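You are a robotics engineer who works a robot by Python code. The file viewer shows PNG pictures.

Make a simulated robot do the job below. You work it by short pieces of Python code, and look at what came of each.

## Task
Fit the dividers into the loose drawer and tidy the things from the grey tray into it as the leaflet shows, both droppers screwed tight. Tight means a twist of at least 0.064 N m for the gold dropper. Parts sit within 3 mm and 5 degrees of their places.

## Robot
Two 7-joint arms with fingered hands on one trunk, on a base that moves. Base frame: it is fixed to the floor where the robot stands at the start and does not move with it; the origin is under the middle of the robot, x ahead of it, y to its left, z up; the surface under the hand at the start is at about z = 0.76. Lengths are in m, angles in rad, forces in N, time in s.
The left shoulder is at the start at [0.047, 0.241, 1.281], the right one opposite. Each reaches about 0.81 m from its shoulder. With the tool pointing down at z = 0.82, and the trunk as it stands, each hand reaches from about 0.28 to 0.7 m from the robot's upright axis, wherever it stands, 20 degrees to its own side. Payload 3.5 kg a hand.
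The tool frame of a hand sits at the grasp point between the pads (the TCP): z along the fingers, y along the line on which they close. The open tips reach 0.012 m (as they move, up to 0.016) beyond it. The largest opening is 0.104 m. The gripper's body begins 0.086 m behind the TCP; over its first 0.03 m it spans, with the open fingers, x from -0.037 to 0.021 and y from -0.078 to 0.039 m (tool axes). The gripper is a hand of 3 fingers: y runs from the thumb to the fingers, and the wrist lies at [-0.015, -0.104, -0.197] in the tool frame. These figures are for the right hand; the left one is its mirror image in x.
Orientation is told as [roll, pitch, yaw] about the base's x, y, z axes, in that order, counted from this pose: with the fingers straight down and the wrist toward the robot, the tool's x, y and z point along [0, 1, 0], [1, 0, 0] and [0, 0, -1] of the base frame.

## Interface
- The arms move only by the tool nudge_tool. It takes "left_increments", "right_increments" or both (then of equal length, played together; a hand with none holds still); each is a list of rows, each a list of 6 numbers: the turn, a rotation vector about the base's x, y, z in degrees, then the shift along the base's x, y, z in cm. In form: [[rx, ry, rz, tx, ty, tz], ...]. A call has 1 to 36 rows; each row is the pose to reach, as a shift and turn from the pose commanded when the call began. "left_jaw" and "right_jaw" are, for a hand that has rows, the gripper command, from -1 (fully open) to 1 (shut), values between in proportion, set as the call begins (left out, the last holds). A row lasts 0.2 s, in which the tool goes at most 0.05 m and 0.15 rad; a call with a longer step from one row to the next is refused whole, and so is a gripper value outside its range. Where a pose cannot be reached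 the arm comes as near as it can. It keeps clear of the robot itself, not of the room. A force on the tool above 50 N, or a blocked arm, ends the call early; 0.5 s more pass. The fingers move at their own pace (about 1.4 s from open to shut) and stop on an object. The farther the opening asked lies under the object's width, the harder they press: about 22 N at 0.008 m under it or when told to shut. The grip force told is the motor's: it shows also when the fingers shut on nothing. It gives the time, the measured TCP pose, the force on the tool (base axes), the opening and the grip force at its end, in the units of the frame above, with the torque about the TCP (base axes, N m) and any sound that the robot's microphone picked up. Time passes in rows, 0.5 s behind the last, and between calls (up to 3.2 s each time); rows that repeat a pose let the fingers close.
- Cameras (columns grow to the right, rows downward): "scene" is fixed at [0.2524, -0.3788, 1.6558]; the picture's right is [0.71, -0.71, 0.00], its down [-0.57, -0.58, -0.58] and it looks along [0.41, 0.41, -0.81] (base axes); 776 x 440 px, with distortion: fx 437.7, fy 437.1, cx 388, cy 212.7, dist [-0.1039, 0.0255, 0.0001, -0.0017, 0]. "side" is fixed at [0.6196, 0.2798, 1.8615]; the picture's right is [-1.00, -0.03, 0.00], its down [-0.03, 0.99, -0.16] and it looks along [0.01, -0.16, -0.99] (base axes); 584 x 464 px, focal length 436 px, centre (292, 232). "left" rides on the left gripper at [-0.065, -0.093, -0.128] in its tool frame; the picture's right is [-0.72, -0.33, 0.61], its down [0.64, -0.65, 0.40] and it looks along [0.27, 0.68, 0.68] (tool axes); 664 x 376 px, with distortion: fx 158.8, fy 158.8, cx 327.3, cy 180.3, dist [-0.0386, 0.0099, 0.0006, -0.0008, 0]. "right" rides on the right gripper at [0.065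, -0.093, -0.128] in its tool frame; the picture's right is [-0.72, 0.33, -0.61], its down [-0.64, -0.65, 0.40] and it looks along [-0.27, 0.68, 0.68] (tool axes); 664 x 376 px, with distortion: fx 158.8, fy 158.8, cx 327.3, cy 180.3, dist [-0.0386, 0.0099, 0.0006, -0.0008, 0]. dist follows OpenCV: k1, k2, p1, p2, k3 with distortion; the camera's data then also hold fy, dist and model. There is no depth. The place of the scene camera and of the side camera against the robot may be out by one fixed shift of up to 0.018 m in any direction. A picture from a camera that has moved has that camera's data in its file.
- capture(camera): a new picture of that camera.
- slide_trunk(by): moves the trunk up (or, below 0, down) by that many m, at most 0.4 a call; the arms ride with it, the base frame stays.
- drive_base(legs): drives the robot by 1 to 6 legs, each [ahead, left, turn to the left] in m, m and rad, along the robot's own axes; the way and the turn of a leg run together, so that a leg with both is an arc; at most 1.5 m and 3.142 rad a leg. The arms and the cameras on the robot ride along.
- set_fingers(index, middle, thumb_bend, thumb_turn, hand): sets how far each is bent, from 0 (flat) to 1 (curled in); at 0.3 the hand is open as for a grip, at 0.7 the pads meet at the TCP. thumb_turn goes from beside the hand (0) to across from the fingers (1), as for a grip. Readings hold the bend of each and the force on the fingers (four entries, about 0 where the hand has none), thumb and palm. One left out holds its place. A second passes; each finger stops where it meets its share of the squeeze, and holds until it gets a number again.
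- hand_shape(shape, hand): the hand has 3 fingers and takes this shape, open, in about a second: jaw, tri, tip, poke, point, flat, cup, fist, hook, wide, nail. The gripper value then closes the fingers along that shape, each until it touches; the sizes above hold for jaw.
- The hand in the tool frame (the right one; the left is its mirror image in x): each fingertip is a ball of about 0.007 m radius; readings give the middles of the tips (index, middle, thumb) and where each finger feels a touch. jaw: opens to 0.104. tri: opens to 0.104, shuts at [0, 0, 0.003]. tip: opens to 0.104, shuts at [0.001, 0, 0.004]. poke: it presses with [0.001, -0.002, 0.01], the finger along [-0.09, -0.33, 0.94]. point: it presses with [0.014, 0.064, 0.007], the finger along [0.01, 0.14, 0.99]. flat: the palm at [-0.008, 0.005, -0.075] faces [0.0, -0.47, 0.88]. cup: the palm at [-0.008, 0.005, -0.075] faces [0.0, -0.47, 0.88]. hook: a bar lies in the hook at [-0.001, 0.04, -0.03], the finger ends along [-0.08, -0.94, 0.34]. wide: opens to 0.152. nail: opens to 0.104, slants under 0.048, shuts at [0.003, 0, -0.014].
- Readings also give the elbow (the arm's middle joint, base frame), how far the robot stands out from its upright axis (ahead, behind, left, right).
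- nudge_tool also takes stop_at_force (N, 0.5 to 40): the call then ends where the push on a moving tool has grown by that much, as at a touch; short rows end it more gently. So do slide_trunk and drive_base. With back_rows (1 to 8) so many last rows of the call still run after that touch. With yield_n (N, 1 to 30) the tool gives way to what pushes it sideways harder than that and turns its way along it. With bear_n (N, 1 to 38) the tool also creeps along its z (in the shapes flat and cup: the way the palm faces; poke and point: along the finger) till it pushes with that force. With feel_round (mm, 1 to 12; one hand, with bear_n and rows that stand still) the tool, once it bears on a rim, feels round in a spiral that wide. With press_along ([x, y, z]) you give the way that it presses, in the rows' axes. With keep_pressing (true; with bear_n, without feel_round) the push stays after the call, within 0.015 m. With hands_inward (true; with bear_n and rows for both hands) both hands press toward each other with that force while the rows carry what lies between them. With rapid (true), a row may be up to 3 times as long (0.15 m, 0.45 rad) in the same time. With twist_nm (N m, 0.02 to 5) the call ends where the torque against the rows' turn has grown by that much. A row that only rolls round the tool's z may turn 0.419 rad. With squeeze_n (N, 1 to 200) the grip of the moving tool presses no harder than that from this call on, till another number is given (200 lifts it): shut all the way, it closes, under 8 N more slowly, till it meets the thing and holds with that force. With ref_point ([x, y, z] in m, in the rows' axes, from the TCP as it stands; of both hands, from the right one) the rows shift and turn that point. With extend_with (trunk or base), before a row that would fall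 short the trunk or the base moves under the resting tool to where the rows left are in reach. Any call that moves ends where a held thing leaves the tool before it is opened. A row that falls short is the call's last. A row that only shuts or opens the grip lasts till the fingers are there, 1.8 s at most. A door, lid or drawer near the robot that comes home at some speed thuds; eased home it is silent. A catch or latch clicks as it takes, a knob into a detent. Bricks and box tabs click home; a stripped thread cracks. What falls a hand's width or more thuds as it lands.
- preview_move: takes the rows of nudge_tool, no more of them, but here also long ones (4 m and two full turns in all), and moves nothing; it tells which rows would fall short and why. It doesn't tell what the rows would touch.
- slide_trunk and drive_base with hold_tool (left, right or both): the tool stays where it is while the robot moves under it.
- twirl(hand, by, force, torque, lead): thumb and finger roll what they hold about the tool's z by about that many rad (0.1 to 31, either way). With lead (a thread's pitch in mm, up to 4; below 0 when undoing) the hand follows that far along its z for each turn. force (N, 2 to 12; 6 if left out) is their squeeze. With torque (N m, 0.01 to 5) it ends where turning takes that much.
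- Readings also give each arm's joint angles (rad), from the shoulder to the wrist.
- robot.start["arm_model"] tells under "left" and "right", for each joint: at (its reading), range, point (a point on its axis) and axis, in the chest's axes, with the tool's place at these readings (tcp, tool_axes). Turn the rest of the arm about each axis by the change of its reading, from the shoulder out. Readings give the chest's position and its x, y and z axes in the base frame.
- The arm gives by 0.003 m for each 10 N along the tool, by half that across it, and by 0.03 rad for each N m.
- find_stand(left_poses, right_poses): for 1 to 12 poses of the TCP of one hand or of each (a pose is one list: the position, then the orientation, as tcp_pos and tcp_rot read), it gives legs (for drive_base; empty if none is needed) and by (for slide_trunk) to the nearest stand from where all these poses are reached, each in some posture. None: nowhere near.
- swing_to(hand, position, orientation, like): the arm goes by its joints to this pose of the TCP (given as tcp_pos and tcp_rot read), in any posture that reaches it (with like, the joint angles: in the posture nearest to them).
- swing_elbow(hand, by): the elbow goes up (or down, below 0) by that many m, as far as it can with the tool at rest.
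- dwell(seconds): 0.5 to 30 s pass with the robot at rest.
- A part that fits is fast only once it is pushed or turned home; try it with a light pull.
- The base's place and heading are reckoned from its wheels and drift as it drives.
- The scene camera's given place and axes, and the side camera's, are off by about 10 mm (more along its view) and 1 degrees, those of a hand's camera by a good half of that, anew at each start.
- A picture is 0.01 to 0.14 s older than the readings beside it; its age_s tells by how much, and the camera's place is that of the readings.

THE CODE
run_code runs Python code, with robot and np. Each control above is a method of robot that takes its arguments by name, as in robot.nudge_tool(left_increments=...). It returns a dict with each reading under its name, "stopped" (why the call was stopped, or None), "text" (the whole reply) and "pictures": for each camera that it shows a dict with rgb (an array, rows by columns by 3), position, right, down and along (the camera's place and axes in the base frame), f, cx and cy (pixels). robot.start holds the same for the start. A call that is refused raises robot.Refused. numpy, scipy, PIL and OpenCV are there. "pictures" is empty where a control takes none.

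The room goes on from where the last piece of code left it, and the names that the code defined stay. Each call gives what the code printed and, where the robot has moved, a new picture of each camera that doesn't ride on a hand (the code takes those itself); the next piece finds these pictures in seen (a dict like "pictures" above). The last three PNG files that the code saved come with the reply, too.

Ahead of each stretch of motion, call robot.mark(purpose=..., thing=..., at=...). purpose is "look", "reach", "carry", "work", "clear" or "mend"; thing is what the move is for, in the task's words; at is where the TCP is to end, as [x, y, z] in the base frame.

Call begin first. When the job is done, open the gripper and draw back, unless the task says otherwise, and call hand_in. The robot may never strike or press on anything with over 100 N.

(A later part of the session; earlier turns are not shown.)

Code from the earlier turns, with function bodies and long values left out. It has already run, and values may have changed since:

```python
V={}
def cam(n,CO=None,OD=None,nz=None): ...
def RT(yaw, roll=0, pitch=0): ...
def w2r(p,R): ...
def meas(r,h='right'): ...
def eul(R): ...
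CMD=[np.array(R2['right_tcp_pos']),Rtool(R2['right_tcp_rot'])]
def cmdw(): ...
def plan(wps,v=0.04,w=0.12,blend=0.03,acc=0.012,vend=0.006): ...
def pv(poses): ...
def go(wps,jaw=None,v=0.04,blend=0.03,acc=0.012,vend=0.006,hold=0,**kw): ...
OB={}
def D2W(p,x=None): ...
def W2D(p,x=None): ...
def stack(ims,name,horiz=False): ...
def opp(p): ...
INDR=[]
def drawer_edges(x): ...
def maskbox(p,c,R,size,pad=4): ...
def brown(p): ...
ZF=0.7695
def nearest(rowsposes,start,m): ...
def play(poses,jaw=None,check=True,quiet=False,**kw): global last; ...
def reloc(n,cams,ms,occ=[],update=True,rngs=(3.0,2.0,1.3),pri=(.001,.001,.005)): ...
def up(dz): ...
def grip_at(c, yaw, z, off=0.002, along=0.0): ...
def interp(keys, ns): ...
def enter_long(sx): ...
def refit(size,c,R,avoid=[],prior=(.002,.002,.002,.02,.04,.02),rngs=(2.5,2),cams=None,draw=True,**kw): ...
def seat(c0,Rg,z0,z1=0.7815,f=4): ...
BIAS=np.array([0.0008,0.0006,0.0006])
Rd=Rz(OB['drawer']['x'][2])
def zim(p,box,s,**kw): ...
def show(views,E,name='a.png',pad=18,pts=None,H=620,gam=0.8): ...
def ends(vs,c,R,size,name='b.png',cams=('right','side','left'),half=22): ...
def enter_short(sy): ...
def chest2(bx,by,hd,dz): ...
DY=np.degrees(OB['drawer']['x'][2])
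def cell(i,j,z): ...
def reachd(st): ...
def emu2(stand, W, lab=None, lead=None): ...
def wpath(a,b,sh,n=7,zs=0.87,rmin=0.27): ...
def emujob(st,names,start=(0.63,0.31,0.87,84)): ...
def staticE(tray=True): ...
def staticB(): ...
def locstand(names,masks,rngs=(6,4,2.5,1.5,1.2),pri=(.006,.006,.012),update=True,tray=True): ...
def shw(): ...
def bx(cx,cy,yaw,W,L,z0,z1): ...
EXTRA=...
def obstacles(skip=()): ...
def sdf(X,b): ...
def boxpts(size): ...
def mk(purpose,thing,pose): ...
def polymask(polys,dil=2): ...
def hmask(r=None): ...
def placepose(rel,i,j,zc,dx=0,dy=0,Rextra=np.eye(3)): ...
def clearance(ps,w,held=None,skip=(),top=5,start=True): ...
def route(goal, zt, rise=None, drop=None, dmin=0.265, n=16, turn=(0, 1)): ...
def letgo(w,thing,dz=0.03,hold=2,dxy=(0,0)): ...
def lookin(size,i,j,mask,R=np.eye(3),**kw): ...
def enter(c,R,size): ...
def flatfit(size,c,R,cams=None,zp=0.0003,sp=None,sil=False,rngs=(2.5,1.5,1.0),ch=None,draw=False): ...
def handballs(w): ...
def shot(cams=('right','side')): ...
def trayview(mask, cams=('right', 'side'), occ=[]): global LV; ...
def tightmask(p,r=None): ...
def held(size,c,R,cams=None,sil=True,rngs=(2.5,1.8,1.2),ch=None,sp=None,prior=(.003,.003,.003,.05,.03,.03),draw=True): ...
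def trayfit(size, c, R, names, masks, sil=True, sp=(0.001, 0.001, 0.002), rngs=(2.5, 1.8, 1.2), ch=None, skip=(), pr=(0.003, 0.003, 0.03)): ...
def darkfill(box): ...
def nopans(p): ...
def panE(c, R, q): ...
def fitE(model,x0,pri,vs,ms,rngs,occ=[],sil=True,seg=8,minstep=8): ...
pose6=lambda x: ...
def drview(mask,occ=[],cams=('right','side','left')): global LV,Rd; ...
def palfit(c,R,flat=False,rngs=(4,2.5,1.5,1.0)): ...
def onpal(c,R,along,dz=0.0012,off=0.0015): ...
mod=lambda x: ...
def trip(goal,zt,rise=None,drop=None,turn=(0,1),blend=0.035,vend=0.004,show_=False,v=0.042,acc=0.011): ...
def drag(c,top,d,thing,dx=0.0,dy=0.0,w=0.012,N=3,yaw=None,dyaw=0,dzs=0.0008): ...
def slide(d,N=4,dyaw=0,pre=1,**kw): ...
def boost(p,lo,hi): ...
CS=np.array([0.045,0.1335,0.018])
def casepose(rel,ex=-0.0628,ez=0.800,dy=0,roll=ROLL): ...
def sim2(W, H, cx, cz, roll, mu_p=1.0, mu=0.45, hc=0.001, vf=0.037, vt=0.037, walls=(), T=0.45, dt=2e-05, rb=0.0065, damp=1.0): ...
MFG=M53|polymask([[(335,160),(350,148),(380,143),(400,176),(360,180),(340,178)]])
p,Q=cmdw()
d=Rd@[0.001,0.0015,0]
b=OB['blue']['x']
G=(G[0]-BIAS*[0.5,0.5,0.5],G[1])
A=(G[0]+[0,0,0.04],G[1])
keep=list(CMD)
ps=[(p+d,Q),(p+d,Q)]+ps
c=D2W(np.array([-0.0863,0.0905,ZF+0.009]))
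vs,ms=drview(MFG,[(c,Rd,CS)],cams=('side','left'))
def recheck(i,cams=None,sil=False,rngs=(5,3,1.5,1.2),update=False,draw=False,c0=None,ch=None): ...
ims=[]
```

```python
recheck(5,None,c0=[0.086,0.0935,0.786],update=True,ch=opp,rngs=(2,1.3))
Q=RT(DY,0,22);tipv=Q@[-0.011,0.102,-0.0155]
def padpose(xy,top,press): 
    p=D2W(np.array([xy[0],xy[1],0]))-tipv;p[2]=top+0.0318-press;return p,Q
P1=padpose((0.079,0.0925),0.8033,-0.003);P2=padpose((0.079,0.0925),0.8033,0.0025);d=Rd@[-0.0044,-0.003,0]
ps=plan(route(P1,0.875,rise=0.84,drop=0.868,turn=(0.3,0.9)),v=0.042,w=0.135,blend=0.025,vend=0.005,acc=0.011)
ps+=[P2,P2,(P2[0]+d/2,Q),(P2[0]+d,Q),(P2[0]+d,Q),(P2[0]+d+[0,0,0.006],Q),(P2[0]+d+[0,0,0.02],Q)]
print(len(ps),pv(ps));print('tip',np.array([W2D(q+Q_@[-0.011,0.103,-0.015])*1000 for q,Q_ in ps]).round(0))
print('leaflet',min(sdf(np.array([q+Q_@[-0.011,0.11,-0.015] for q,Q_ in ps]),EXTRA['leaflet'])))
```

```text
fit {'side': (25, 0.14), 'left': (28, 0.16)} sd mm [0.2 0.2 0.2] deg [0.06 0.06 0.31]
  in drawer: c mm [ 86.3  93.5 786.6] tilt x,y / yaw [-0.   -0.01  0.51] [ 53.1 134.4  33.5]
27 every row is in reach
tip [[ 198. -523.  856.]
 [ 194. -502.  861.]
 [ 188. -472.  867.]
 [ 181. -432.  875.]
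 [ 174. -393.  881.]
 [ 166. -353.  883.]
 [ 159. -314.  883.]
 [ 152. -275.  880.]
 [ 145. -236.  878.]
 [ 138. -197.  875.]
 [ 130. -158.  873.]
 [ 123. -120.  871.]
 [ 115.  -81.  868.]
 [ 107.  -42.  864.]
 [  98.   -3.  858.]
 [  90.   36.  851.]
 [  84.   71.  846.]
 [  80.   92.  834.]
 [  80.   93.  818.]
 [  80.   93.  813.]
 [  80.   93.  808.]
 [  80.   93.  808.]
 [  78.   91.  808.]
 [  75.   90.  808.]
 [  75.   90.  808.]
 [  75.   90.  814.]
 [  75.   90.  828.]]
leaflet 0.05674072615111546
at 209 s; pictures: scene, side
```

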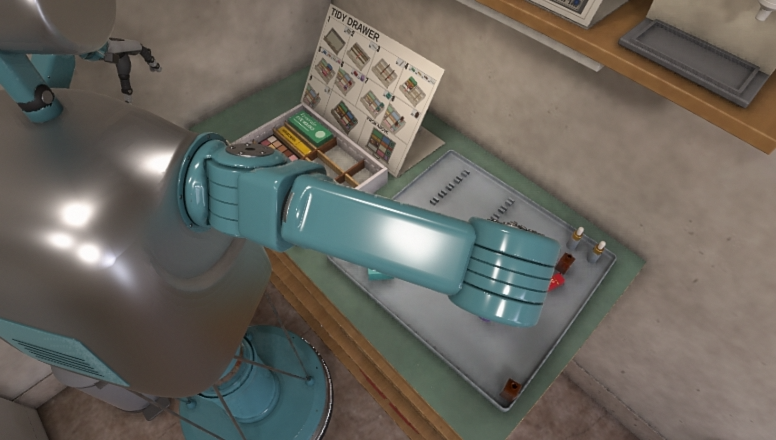

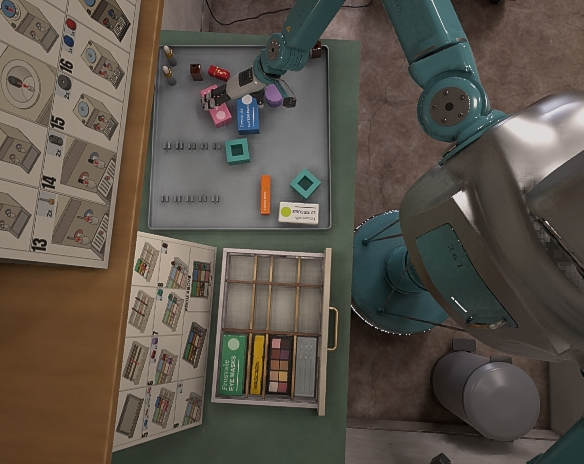

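```python
vs,ms=trayview(MFG);NBL=LV[2]
mk('mend','green eye mask box',P2)
r=play(ps)
vs,ms=drview(MFG);tp,tR=meas(r);ms['side']=maskbox(vs['side'],tp+tR@[0,0.03,-0.06],tR,[0.05,0.17,0.11],pad=1)
for cams in[('side',),('left',),('right',),None]:
    try: recheck(5,cams,c0=[0.0825,0.0906,0.786],draw=cams is None,ch=opp,rngs=(3,2,1.3))
    except Exception as e: print(cams,e)
```

```text
odo [0.23 0.9  1.49] sd [0.55 0.54 0.88] nz [-0.1  0.3 -0.2 -0.6  0.1  0.3] [(112, 0.17)]
t 214.7 stop None | W [0.642  0.4482 0.8532] rot [-0.   22.35 -1.33] F [0.1, -0.1, 0.3]  M [0.02, -0.01, 0.04] w 0.1172 g 0.1
   tips [[0.0109, 0.0958, -0.0229], [-0.0109, 0.1018, -0.0158], [0.0004, -0.0331, 0.0033]] ff [0.0, 0.0, 0.0, 0.1, 0.0, 0.0] touch [None, None, None]
   elbow [0.6104, 0.1598, 1.1233] q [1.306, 0.054, -1.518, 1.117, 0.967, -1.466, 1.707]
   rows 27 err mm [-0.1 -1.4  0.6] deg [0.01 0.35 0.11]
  drawer moved mm [-0.11 -0.14] deg -0.01 cam noise [ 1.1  0.2  0.7  0.   1.1  0.3  0.2 -0.   0.   0.   0.1  0. ]
  fit {'side': (10, 0.19)} sd mm [1.1 0.5 0.3] deg [0.06 0.06 1.26]
  in drawer: c mm [ 81.4  93.1 786.3] tilt x,y / yaw [0.  0.  0.7] [ 53.1 134.4  33.5]
  fit {'left': (11, 0.28)} sd mm [1.2 0.6 0.3] deg [0.06 0.06 1.26]
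  in drawer: c mm [ 88.5  93.  786.3] tilt x,y / yaw [ 0.   -0.   -0.06] [ 53.1 134.4  33.5]
  fit {'right': (9, 0.09)} sd mm [0.8 0.4 0.3] deg [0.06 0.06 0.97]
  in drawer: c mm [ 86.6  93.  786.3] tilt x,y / yaw [ 0.   -0.    0.16] [ 53.1 134.4  33.5]
  fit {'right': (9, 0.16), 'side': (11, 0.15), 'left': (9, 0.2)} sd mm [0.3 0.3 0.3] deg [0.06 0.06 0.4 ]
  in drawer: c mm [ 86.   93.1 786.4] tilt x,y / yaw [ 0.   -0.   -0.64] [ 53.1 134.4  33.5]
at 215 s; pictures: scene, side, a.png
```

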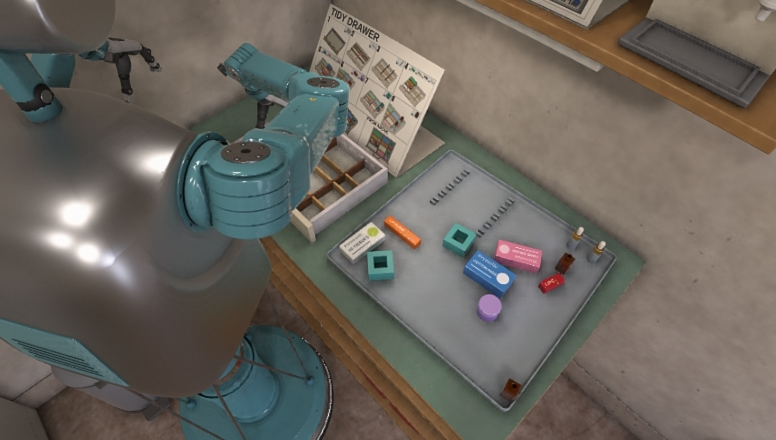

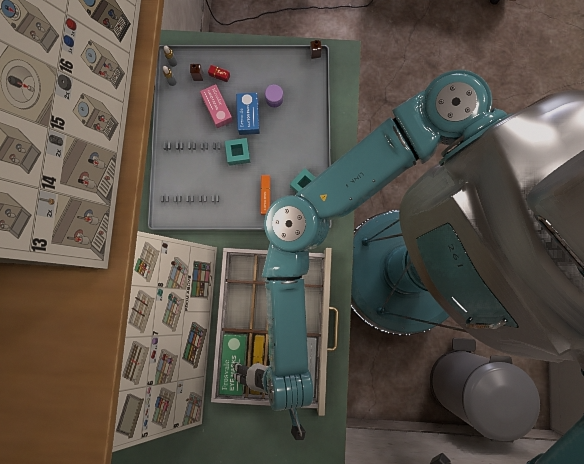

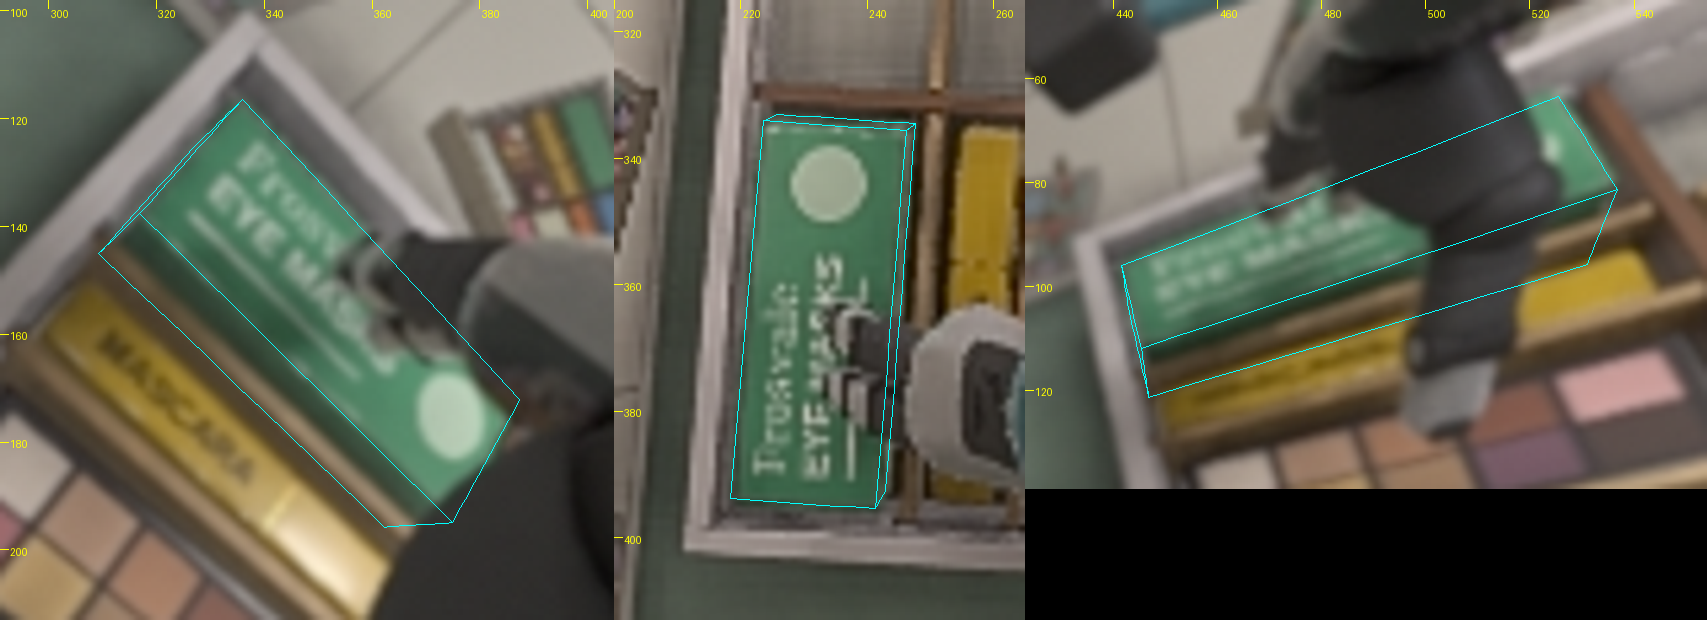

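```python
P2=padpose((0.079,0.0925),0.8033,0.005)
r=go([P2],v=0.01,acc=0.006,vend=0.002)
tp,tR=meas(r);print([(W2D(tp+tR@t)*1000).round(1) for t in r['right_fingertips']])
if 1.5<r['right_finger forces'][1]<9:
    r=play([(P2[0]+d/2,Q),(P2[0]+d,Q)])
    tp,tR=meas(r);print([(W2D(tp+tR@t)*1000).round(1) for t in r['right_fingertips']])
    vs,ms=drview(MFG);ms['side']=maskbox(vs['side'],tp+tR@[0,0.03,-0.06],tR,[0.05,0.17,0.11],pad=1)
    recheck(5,None,c0=[0.084,0.092,0.786],draw=True,ch=opp,rngs=(3,2,1.3))
```

```text
t 215.9 stop None | W [0.6452 0.4541 0.8319] rot [-0.   21.72 -1.56] F [-2.0, -0.6, 6.5]  M [-0.13, -0.58, -0.09] w 0.1175 g 3.4
   tips [[0.0109, 0.0958, -0.0229], [-0.0119, 0.1022, -0.0156], [0.0001, -0.0339, 0.0028]] ff [0.0, 6.6, 0.0, 0.1, 0.0, 0.1] touch [None, [-0.0119, 0.1044, -0.0105], None]
   elbow [0.6029, 0.1677, 1.1105] q [1.274, 0.017, -1.531, 1.026, 0.935, -1.415, 1.681]
   rows 4 err mm [-1.3  1.7  1.8] deg [-0.01 -0.28 -0.12]
[array([ 74.8, 115.8, 817.7]), array([ 78. ,  93. , 808.6]), array([-55.2, 105.3, 841.8])]
t 216.8 stop None | W [0.6424 0.4493 0.8322] rot [ 0.11 21.6  -1.27] F [1.0, 0.8, 4.0]  M [-0.03, -0.39, 0.06] w 0.1177 g 1.6
   tips [[0.0109, 0.0958, -0.0229], [-0.01, 0.1044, -0.0156], [0.0001, -0.0339, 0.0028]] ff [0.1, 3.6, 0.0, 0.0, 0.1, 0.0] touch [None, [-0.0103, 0.1055, -0.0114], None]
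   elbow [0.6065, 0.1615, 1.1123] q [1.271, 0.033, -1.534, 1.066, 0.929, -1.424, 1.698]
   rows 2 err mm [ 0.4 -0.1  2.1] deg [ 0.1  -0.4   0.13]
[array([ 72.1, 111.5, 818.2]), array([ 77.5,  90.6, 808.3]), array([-57.9, 100.4, 842.1])]
  drawer moved mm [0.12 0.07] deg -0.03 cam noise [ 0.8  1.6  0.3 -1.6  0.6  0.3  0.2 -0.   0.1  0.   0.2  0. ]
  fit {'right': (9, 0.23), 'side': (11, 0.25), 'left': (5, 0.14)} sd mm [0.4 0.3 0.3] deg [0.06 0.06 0.45]
  in drawer: c mm [ 86.3  93.3 786.4] tilt x,y / yaw [ 0.   -0.01 -0.42] [ 53.1 134.4  33.5]
at 217 s; pictures: scene, side, a.png
```

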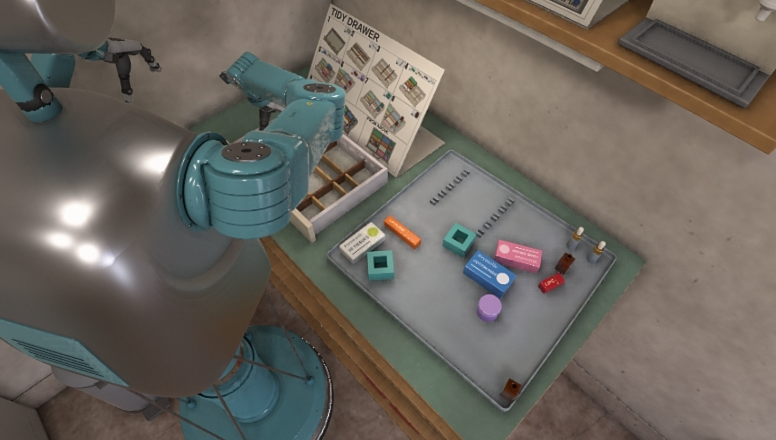

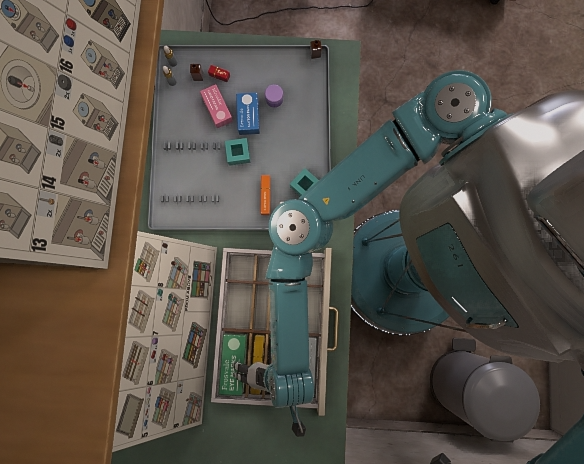

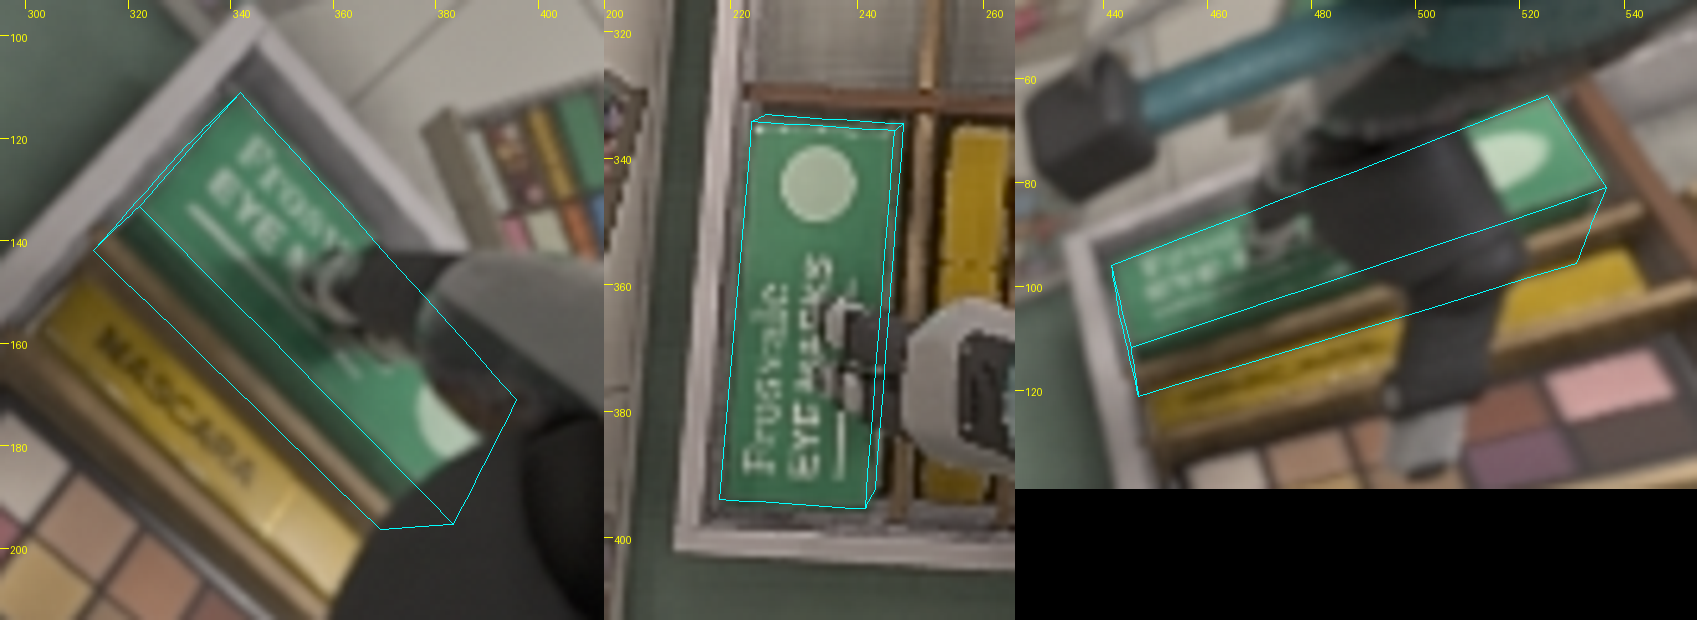

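```python
p,Q=cmdw();d=Rd@[-0.0042,-0.0026,-0.0004]
r=play([(p+d/2,Q),(p+d,Q)])
tp,tR=meas(r);print([(W2D(tp+tR@t)*1000).round(1) for t in r['right_fingertips']])
vs,ms=drview(MFG);ms['side']=maskbox(vs['side'],tp+tR@[0,0.03,-0.06],tR,[0.05,0.17,0.11],pad=1)
c,R=recheck(5,None,c0=[0.084,0.092,0.786],draw=True,ch=opp,rngs=(3,2,1.3))
```

```text
t 217.7 stop None | W [0.6387 0.4478 0.8303] rot [ 0.23 21.72 -1.27] F [0.0, -0.3, 3.8]  M [-0.03, -0.37, 0.0] w 0.1177 g 1.5
   tips [[0.0109, 0.0958, -0.0229], [-0.0086, 0.1063, -0.0185], [0.0001, -0.0339, 0.0028]] ff [0.1, 3.7, 0.0, 0.0, 0.0, 0.0] touch [None, [-0.0072, 0.1079, -0.0137], None]
   elbow [0.6075, 0.1566, 1.1098] q [1.265, 0.042, -1.534, 1.093, 0.925, -1.431, 1.716]
   rows 2 err mm [1.  0.8 0.6] deg [ 0.21 -0.29  0.08]
[array([ 68.3, 109.8, 816.2]), array([ 76.4,  90.4, 808.1]), array([-61.7,  98.7, 840.2])]
  drawer moved mm [ 0.02 -0.02] deg 0.05 cam noise [-0.4  1.1 -0.1 -1.   0.8  1.5  0.2 -0.   0.1  0.   0.2  0. ]
  fit {'right': (10, 0.22), 'side': (12, 0.23), 'left': (4, 0.17)} sd mm [0.4 0.3 0.3] deg [0.06 0.06 0.41]
  in drawer: c mm [ 85.   93.1 786.4] tilt x,y / yaw [ 0.   -0.01 -0.49] [ 53.1 134.4  33.5]
at 218 s; pictures: scene, side, a.png
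```

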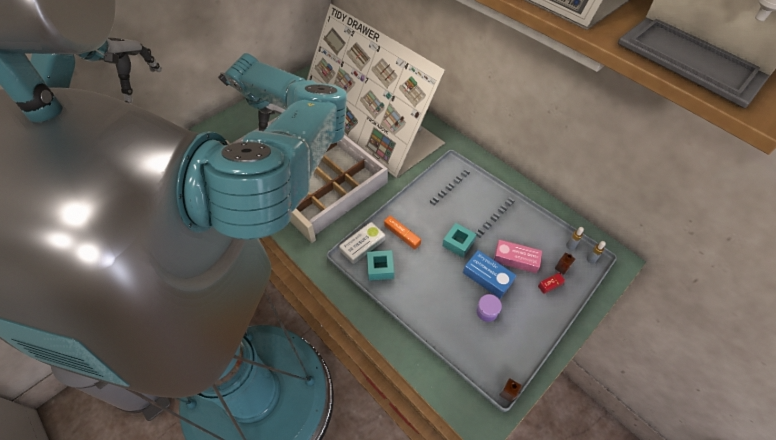

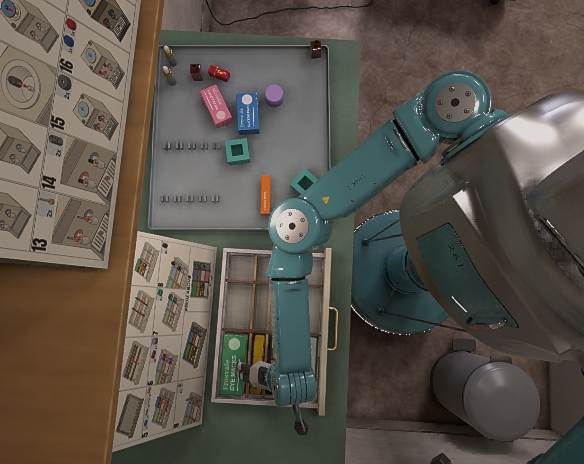

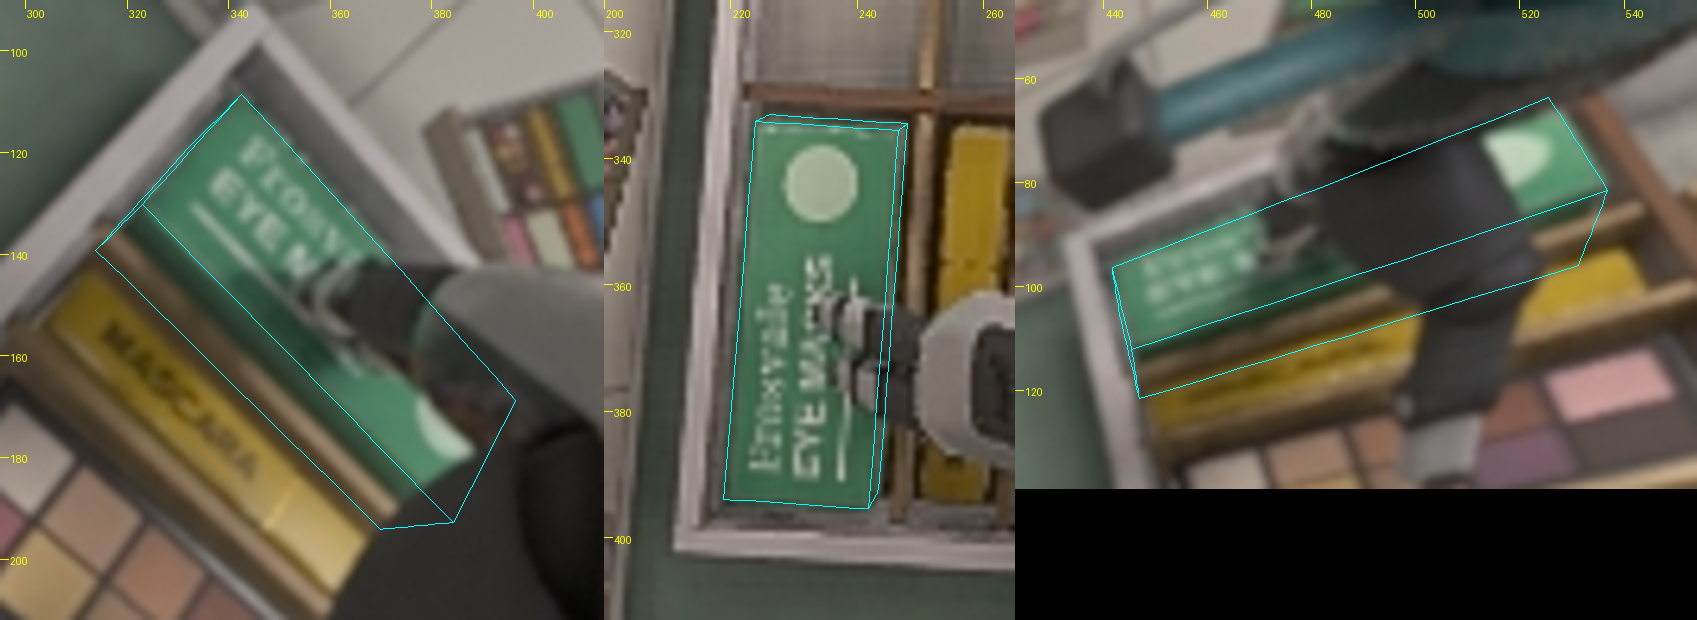

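```python
p,Q=cmdw();d=Rd@[-0.0012,-0.0012,0]
r=play([(p+d,Q),(p+d+[0,0,0.002],Q),(p+d+[0,0,0.007],Q),(p+d+[0,0,0.02],Q)])
tp,tR=meas(r)
vs,ms=drview(MFG);ms['side']=maskbox(vs['side'],tp+tR@[0,0.03,-0.06],tR,[0.05,0.17,0.11],pad=1)
c,R=recheck(5,None,c0=[0.083,0.091,0.786],draw=True,ch=opp,rngs=(3,2,1.3))
```

```text
t 219.0 stop None | W [0.6358 0.4449 0.8491] rot [ 0.   22.4  -1.33] F [0.0, 0.3, -0.3]  M [-0.03, 0.0, 0.02] w 0.117 g 0.1
   tips [[0.0109, 0.0958, -0.0229], [-0.0063, 0.1033, -0.0147], [0.0005, -0.033, 0.0028]] ff [0.0, 0.0, 0.0, 0.0, 0.1, 0.0] touch [None, None, None]
   elbow [0.6143, 0.156, 1.1169] q [1.288, 0.066, -1.51, 1.152, 0.944, -1.48, 1.724]
   rows 4 err mm [-0.7 -0.9 -0.6] deg [0.01 0.4  0.11]
  drawer moved mm [-0.06 -0.03] deg 0.0 cam noise [ 0.4  1.  -0.4 -1.   0.8  0.6  0.2  0.   0.1 -0.   0.1  0. ]
  fit {'right': (10, 0.24), 'side': (12, 0.32), 'left': (10, 0.32)} sd mm [0.3 0.3 0.3] deg [0.06 0.06 0.4 ]
  in drawer: c mm [ 80.3  92.1 786.3] tilt x,y / yaw [ 0.   -0.01 -0.32] [ 53.1 134.4  33.5]
at 219 s; pictures: scene, side, a.png
```

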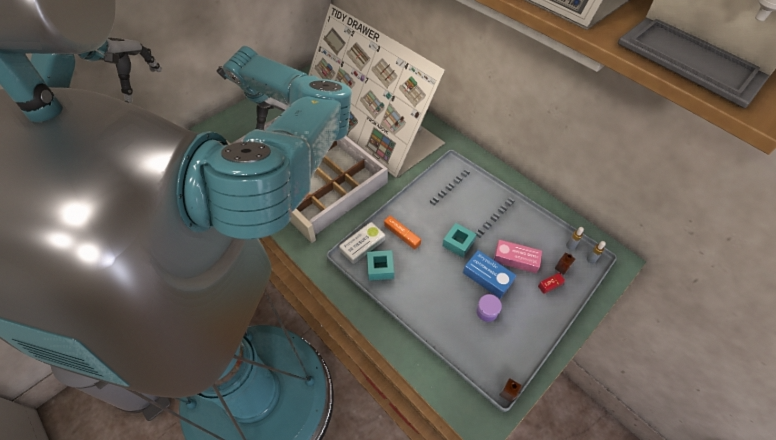

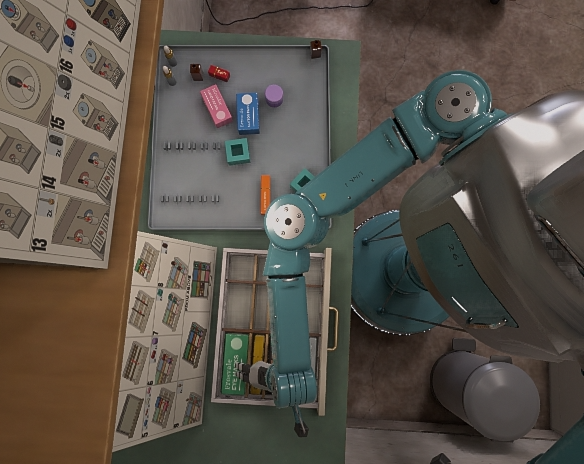

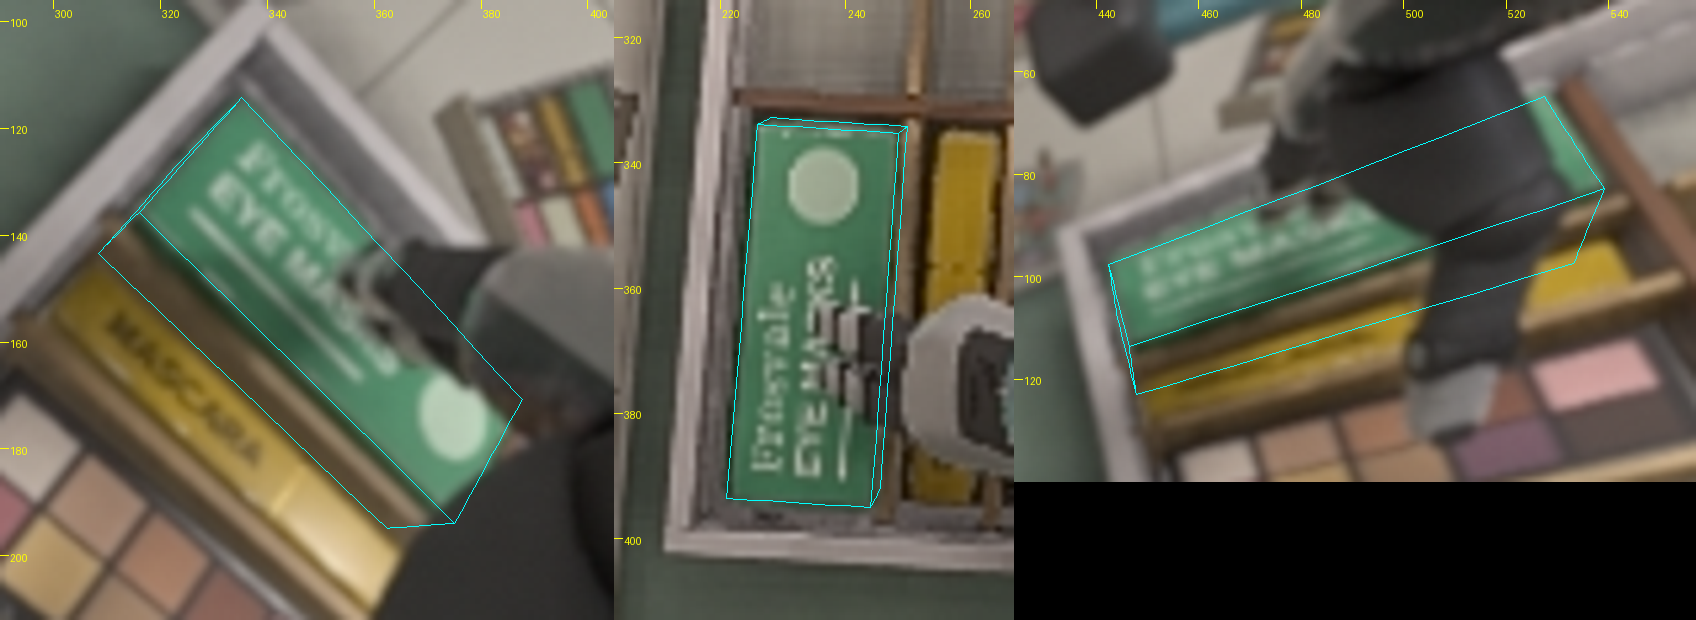

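```python
p,Q=cmdw();p1=p+Rd@[0.004,0.002,-0.0158];d=Rd@[0.002,-0.0022,0]
r=play([(p+(p1-p)*[1,1,0.55],Q),(p1+[0,0,0.002],Q),(p1,Q),(p1+d/2,Q),(p1+d,Q)])
tp,tR=meas(r)
vs,ms=drview(MFG);ms['side']=maskbox(vs['side'],tp+tR@[0,0.03,-0.06],tR,[0.05,0.17,0.11],pad=1)
c,R=recheck(5,None,c0=[0.082,0.0915,0.786],draw=True,ch=opp,rngs=(3,2,1.3))
```

```text
t 220.4 stop None | W [0.6418 0.4459 0.835 ] rot [ 0.06 22.12 -1.27] F [-0.6, 0.9, 1.5]  M [0.0, -0.23, 0.07] w 0.1173 g 1.1
   tips [[0.0109, 0.0958, -0.0229], [-0.0048, 0.1021, -0.0147], [0.0001, -0.0344, 0.0038]] ff [0.0, 2.0, 0.1, 0.0, 0.1, 0.0] touch [None, [-0.0038, 0.1033, -0.0102], None]
   elbow [0.6091, 0.154, 1.1103] q [1.265, 0.056, -1.517, 1.1, 0.927, -1.44, 1.7]
   rows 5 err mm [-0.7  0.5  1.1] deg [0.06 0.11 0.15]
  drawer moved mm [-0.02  0.08] deg -0.02 cam noise [ 0.1  1.1 -0.2 -1.4  0.3  1.4  0.2 -0.   0.1  0.   0.2  0. ]
  fit {'right': (9, 0.24), 'side': (12, 0.34), 'left': (8, 0.3)} sd mm [0.4 0.3 0.3] deg [0.06 0.06 0.4 ]
  in drawer: c mm [ 80.2  92.  786.4] tilt x,y / yaw [ 0.   -0.01 -0.23] [ 53.1 134.4  33.5]
at 220 s; pictures: scene, side, a.png
```

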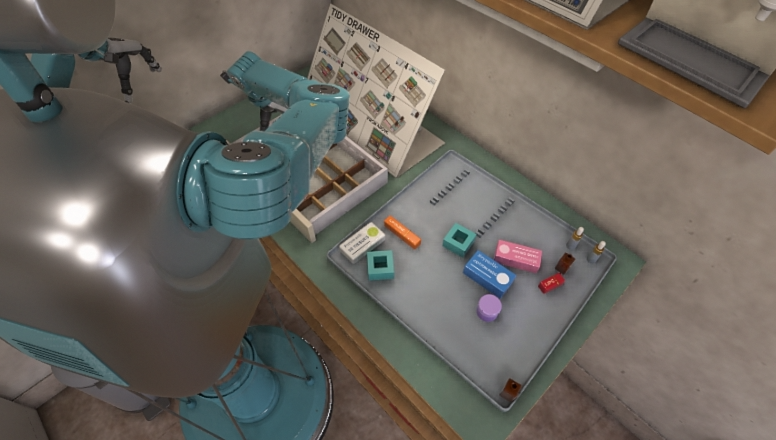

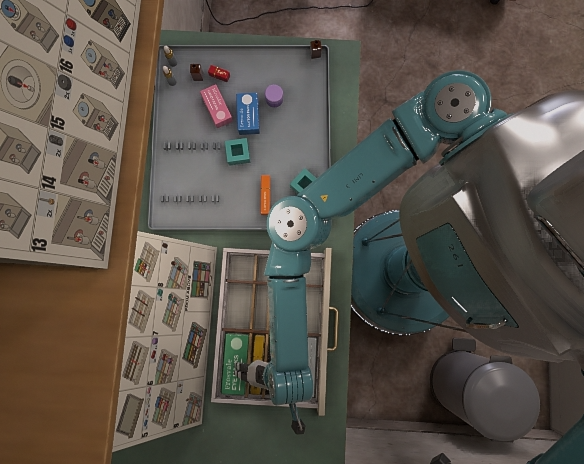

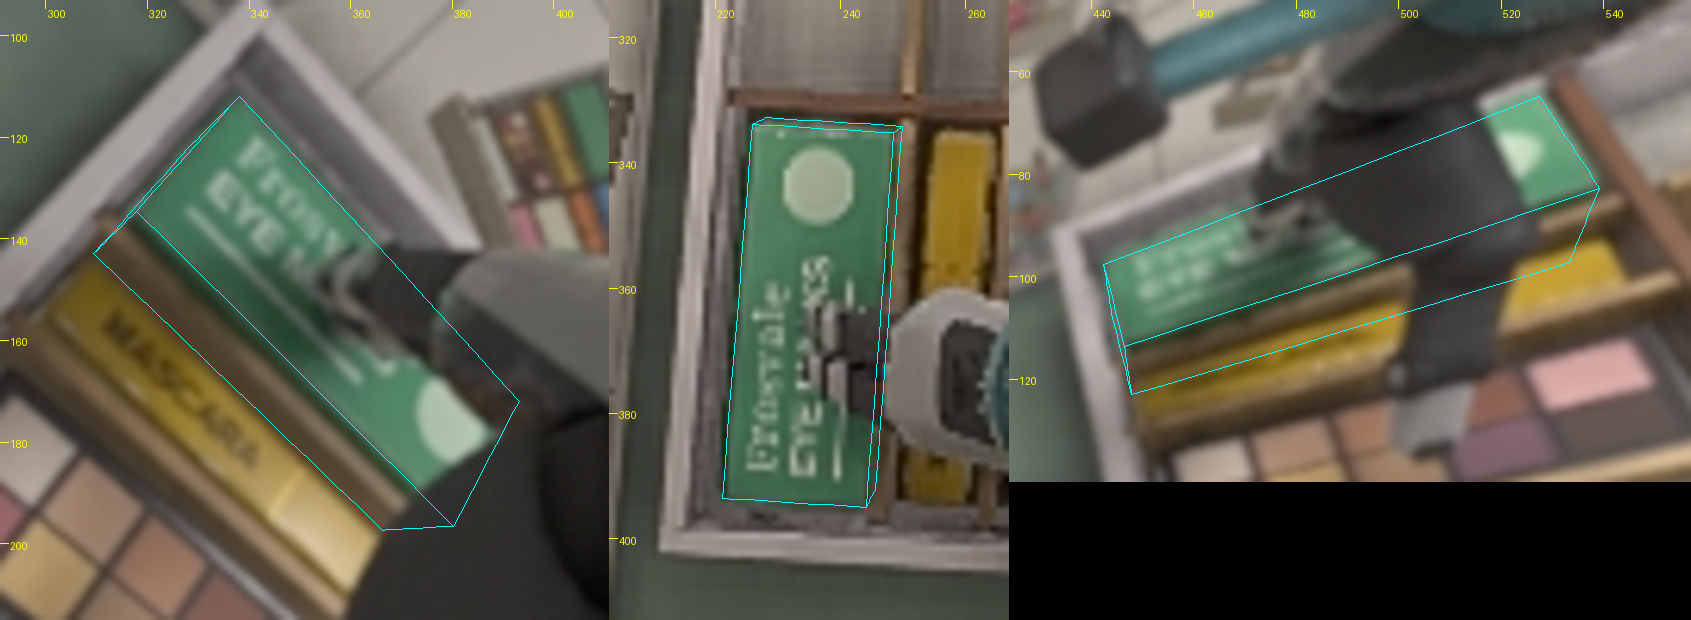

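```python
p,Q=cmdw();d=Rd@[0.001,-0.0012,0]
r=play([(p+d+[0,0,-0.0015],Q),(p+d+[0,0,-0.0015],Q),(p+d+[0,0,0.001],Q),(p+d+[0,0,0.006],Q),(p+d+[0,0,0.018],Q)])
tp,tR=meas(r)
vs,ms=drview(MFG);ms['side']=maskbox(vs['side'],tp+tR@[0,0.03,-0.06],tR,[0.05,0.17,0.11],pad=1)
c,R=recheck(5,None,c0=[0.082,0.0915,0.786],draw=True,ch=opp,rngs=(3,2,1.3))
```

```text
t 221.8 stop None | W [0.6437 0.443  0.8515] rot [ 0.06 22.46 -1.44] F [0.6, 0.2, -0.6]  M [0.01, -0.03, 0.02] w 0.1172 g 0.1
   tips [[0.0109, 0.0958, -0.0229], [-0.0016, 0.1008, -0.0127], [-0.0003, -0.0326, 0.0036]] ff [0.0, 0.0, 0.0, 0.1, 0.0, 0.0] touch [None, None, None]
   elbow [0.6196, 0.153, 1.1208] q [1.304, 0.077, -1.524, 1.145, 0.967, -1.464, 1.714]
   rows 5 err mm [ 0.2 -1.2 -0.4] deg [ 0.07  0.46 -0.02]
  drawer moved mm [-0.02 -0.05] deg -0.01 cam noise [ 0.4  0.9  0.1 -1.   0.7  0.9  0.2 -0.   0.1  0.   0.2  0. ]
  fit {'right': (9, 0.18), 'side': (12, 0.17), 'left': (10, 0.58)} sd mm [0.4 0.3 0.3] deg [0.06 0.06 0.41]
  in drawer: c mm [ 80.5  92.  786.3] tilt x,y / yaw [ 0.   -0.01 -0.41] [ 53.1 134.4  33.5]
at 222 s; pictures: scene, side, a.png
```

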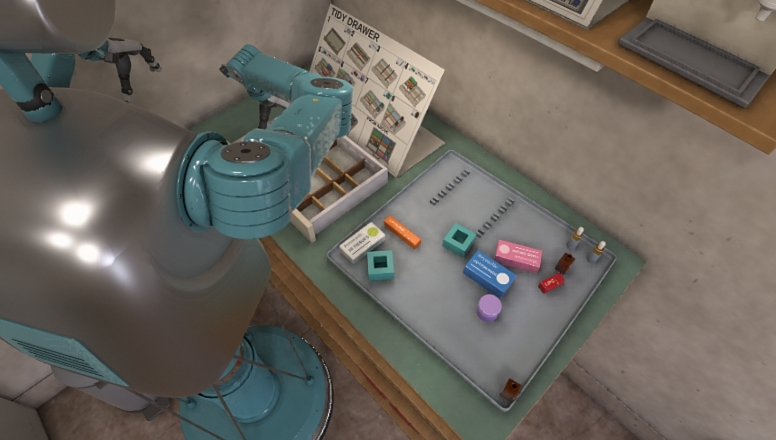

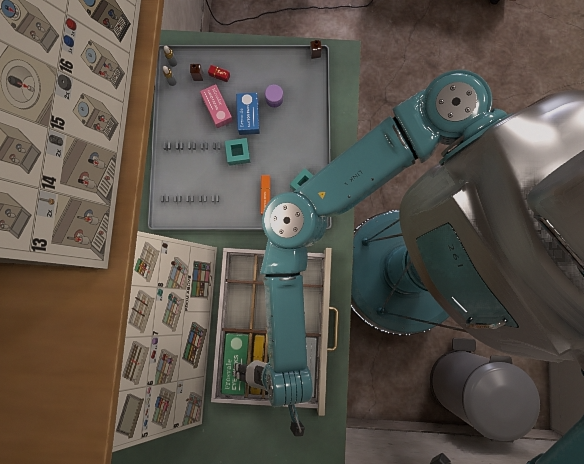

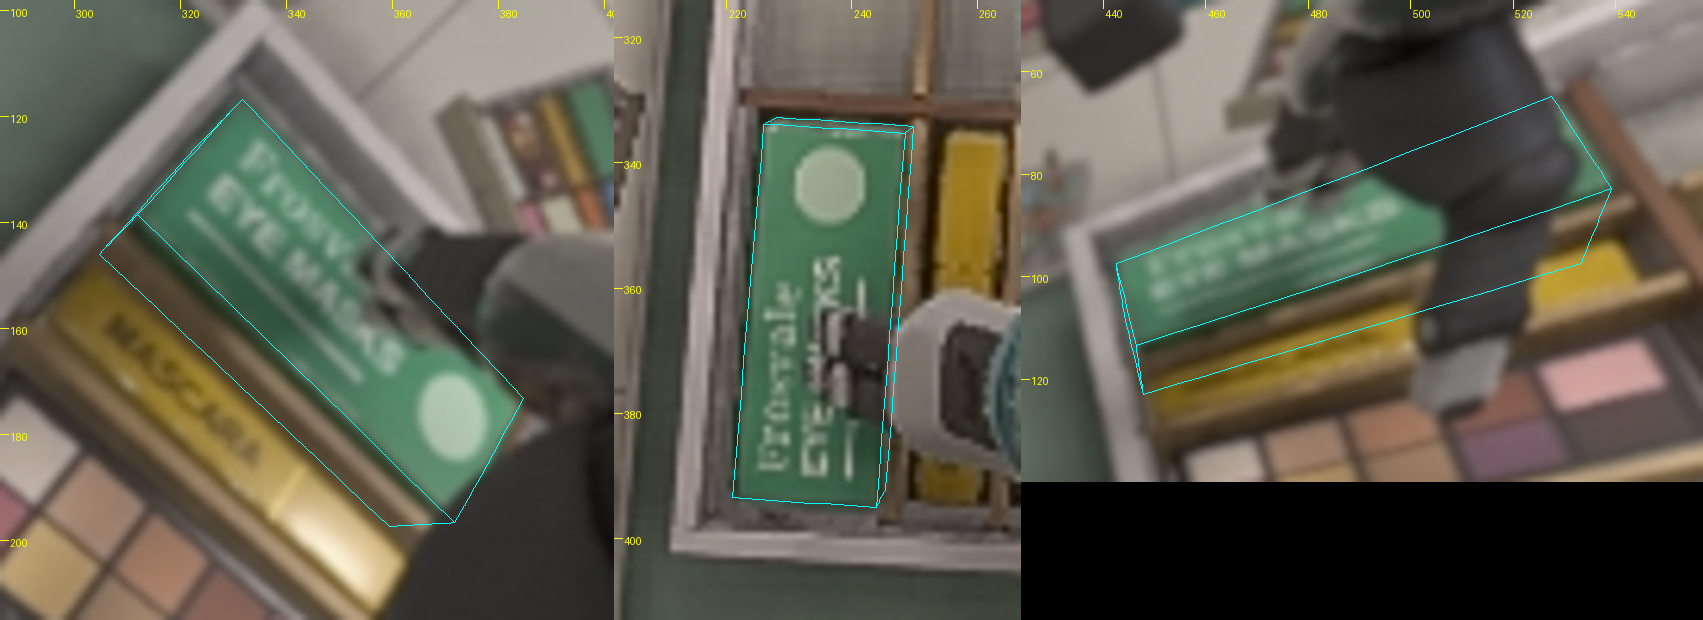

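```python
p,Q=cmdw();tp,tR=meas(r);tipd=W2D(p+BIAS*[0,0,0.3]+tR@[-0.002,0.1012,-0.0135]);print(tipd*1000,W2D(tp+tR@r['right_fingertips'][1])*1000)
def tipto(t): return (p+Rd@(np.array(t)-tipd),Q)
W=[tipto([0.042,0.092,0.822]),tipto([0.042,0.092,0.8052]),tipto([0.0475,0.092,0.8052])]
ps=plan(W[:2],v=0.014,acc=0.007,vend=0.004,blend=0.01)+[tipto([0.045,0.092,0.8052]),W[2]]
r=play(ps);tp,tR=meas(r);print(W2D(tp+tR@r['right_fingertips'][1])*1000)
vs,ms=drview(MFG);ms['side']=maskbox(vs['side'],tp+tR@[0,0.03,-0.06],tR,[0.05,0.17,0.11],pad=1)
c,R=recheck(5,None,c0=[0.082,0.0915,0.786],draw=True,ch=opp,rngs=(3,2,1.3))
```

```text
[ 74.4499  93.2426 825.8919] [ 74.0545  92.4512 824.7258]
t 223.5 stop None | W [0.6146 0.4426 0.8314] rot [ 0.11 22.52 -1.33] F [0.5, -0.8, 0.5]  M [0.04, -0.05, 0.0] w 0.1172 g 0.3
   tips [[0.0109, 0.0958, -0.0229], [-0.0022, 0.1, -0.0135], [0.0003, -0.0342, 0.0024]] ff [0.0, 0.2, 0.0, 0.1, 0.0, 0.0] touch [None, None, None]
   elbow [0.6095, 0.1508, 1.1078] q [1.251, 0.059, -1.541, 1.185, 0.922, -1.466, 1.782]
   rows 7 err mm [-1.9 -1.1  0.2] deg [0.12 0.51 0.07]
[ 44.5201  90.838  805.5706]
  drawer moved mm [0.12 0.02] deg 0.04 cam noise [ 0.5  0.8 -0.4 -0.8  0.8  0.3  0.3 -0.   0.1  0.   0.2  0. ]
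  fit {'right': (12, 0.1), 'side': (11, 0.6)} sd mm [0.4 0.3 0.3] deg [0.06 0.06 0.51]
  in drawer: c mm [ 81.2  92.  786.3] tilt x,y / yaw [ 0.   -0.01  0.09] [ 53.1 134.4  33.5]
at 224 s; pictures: scene, side, a.png
```

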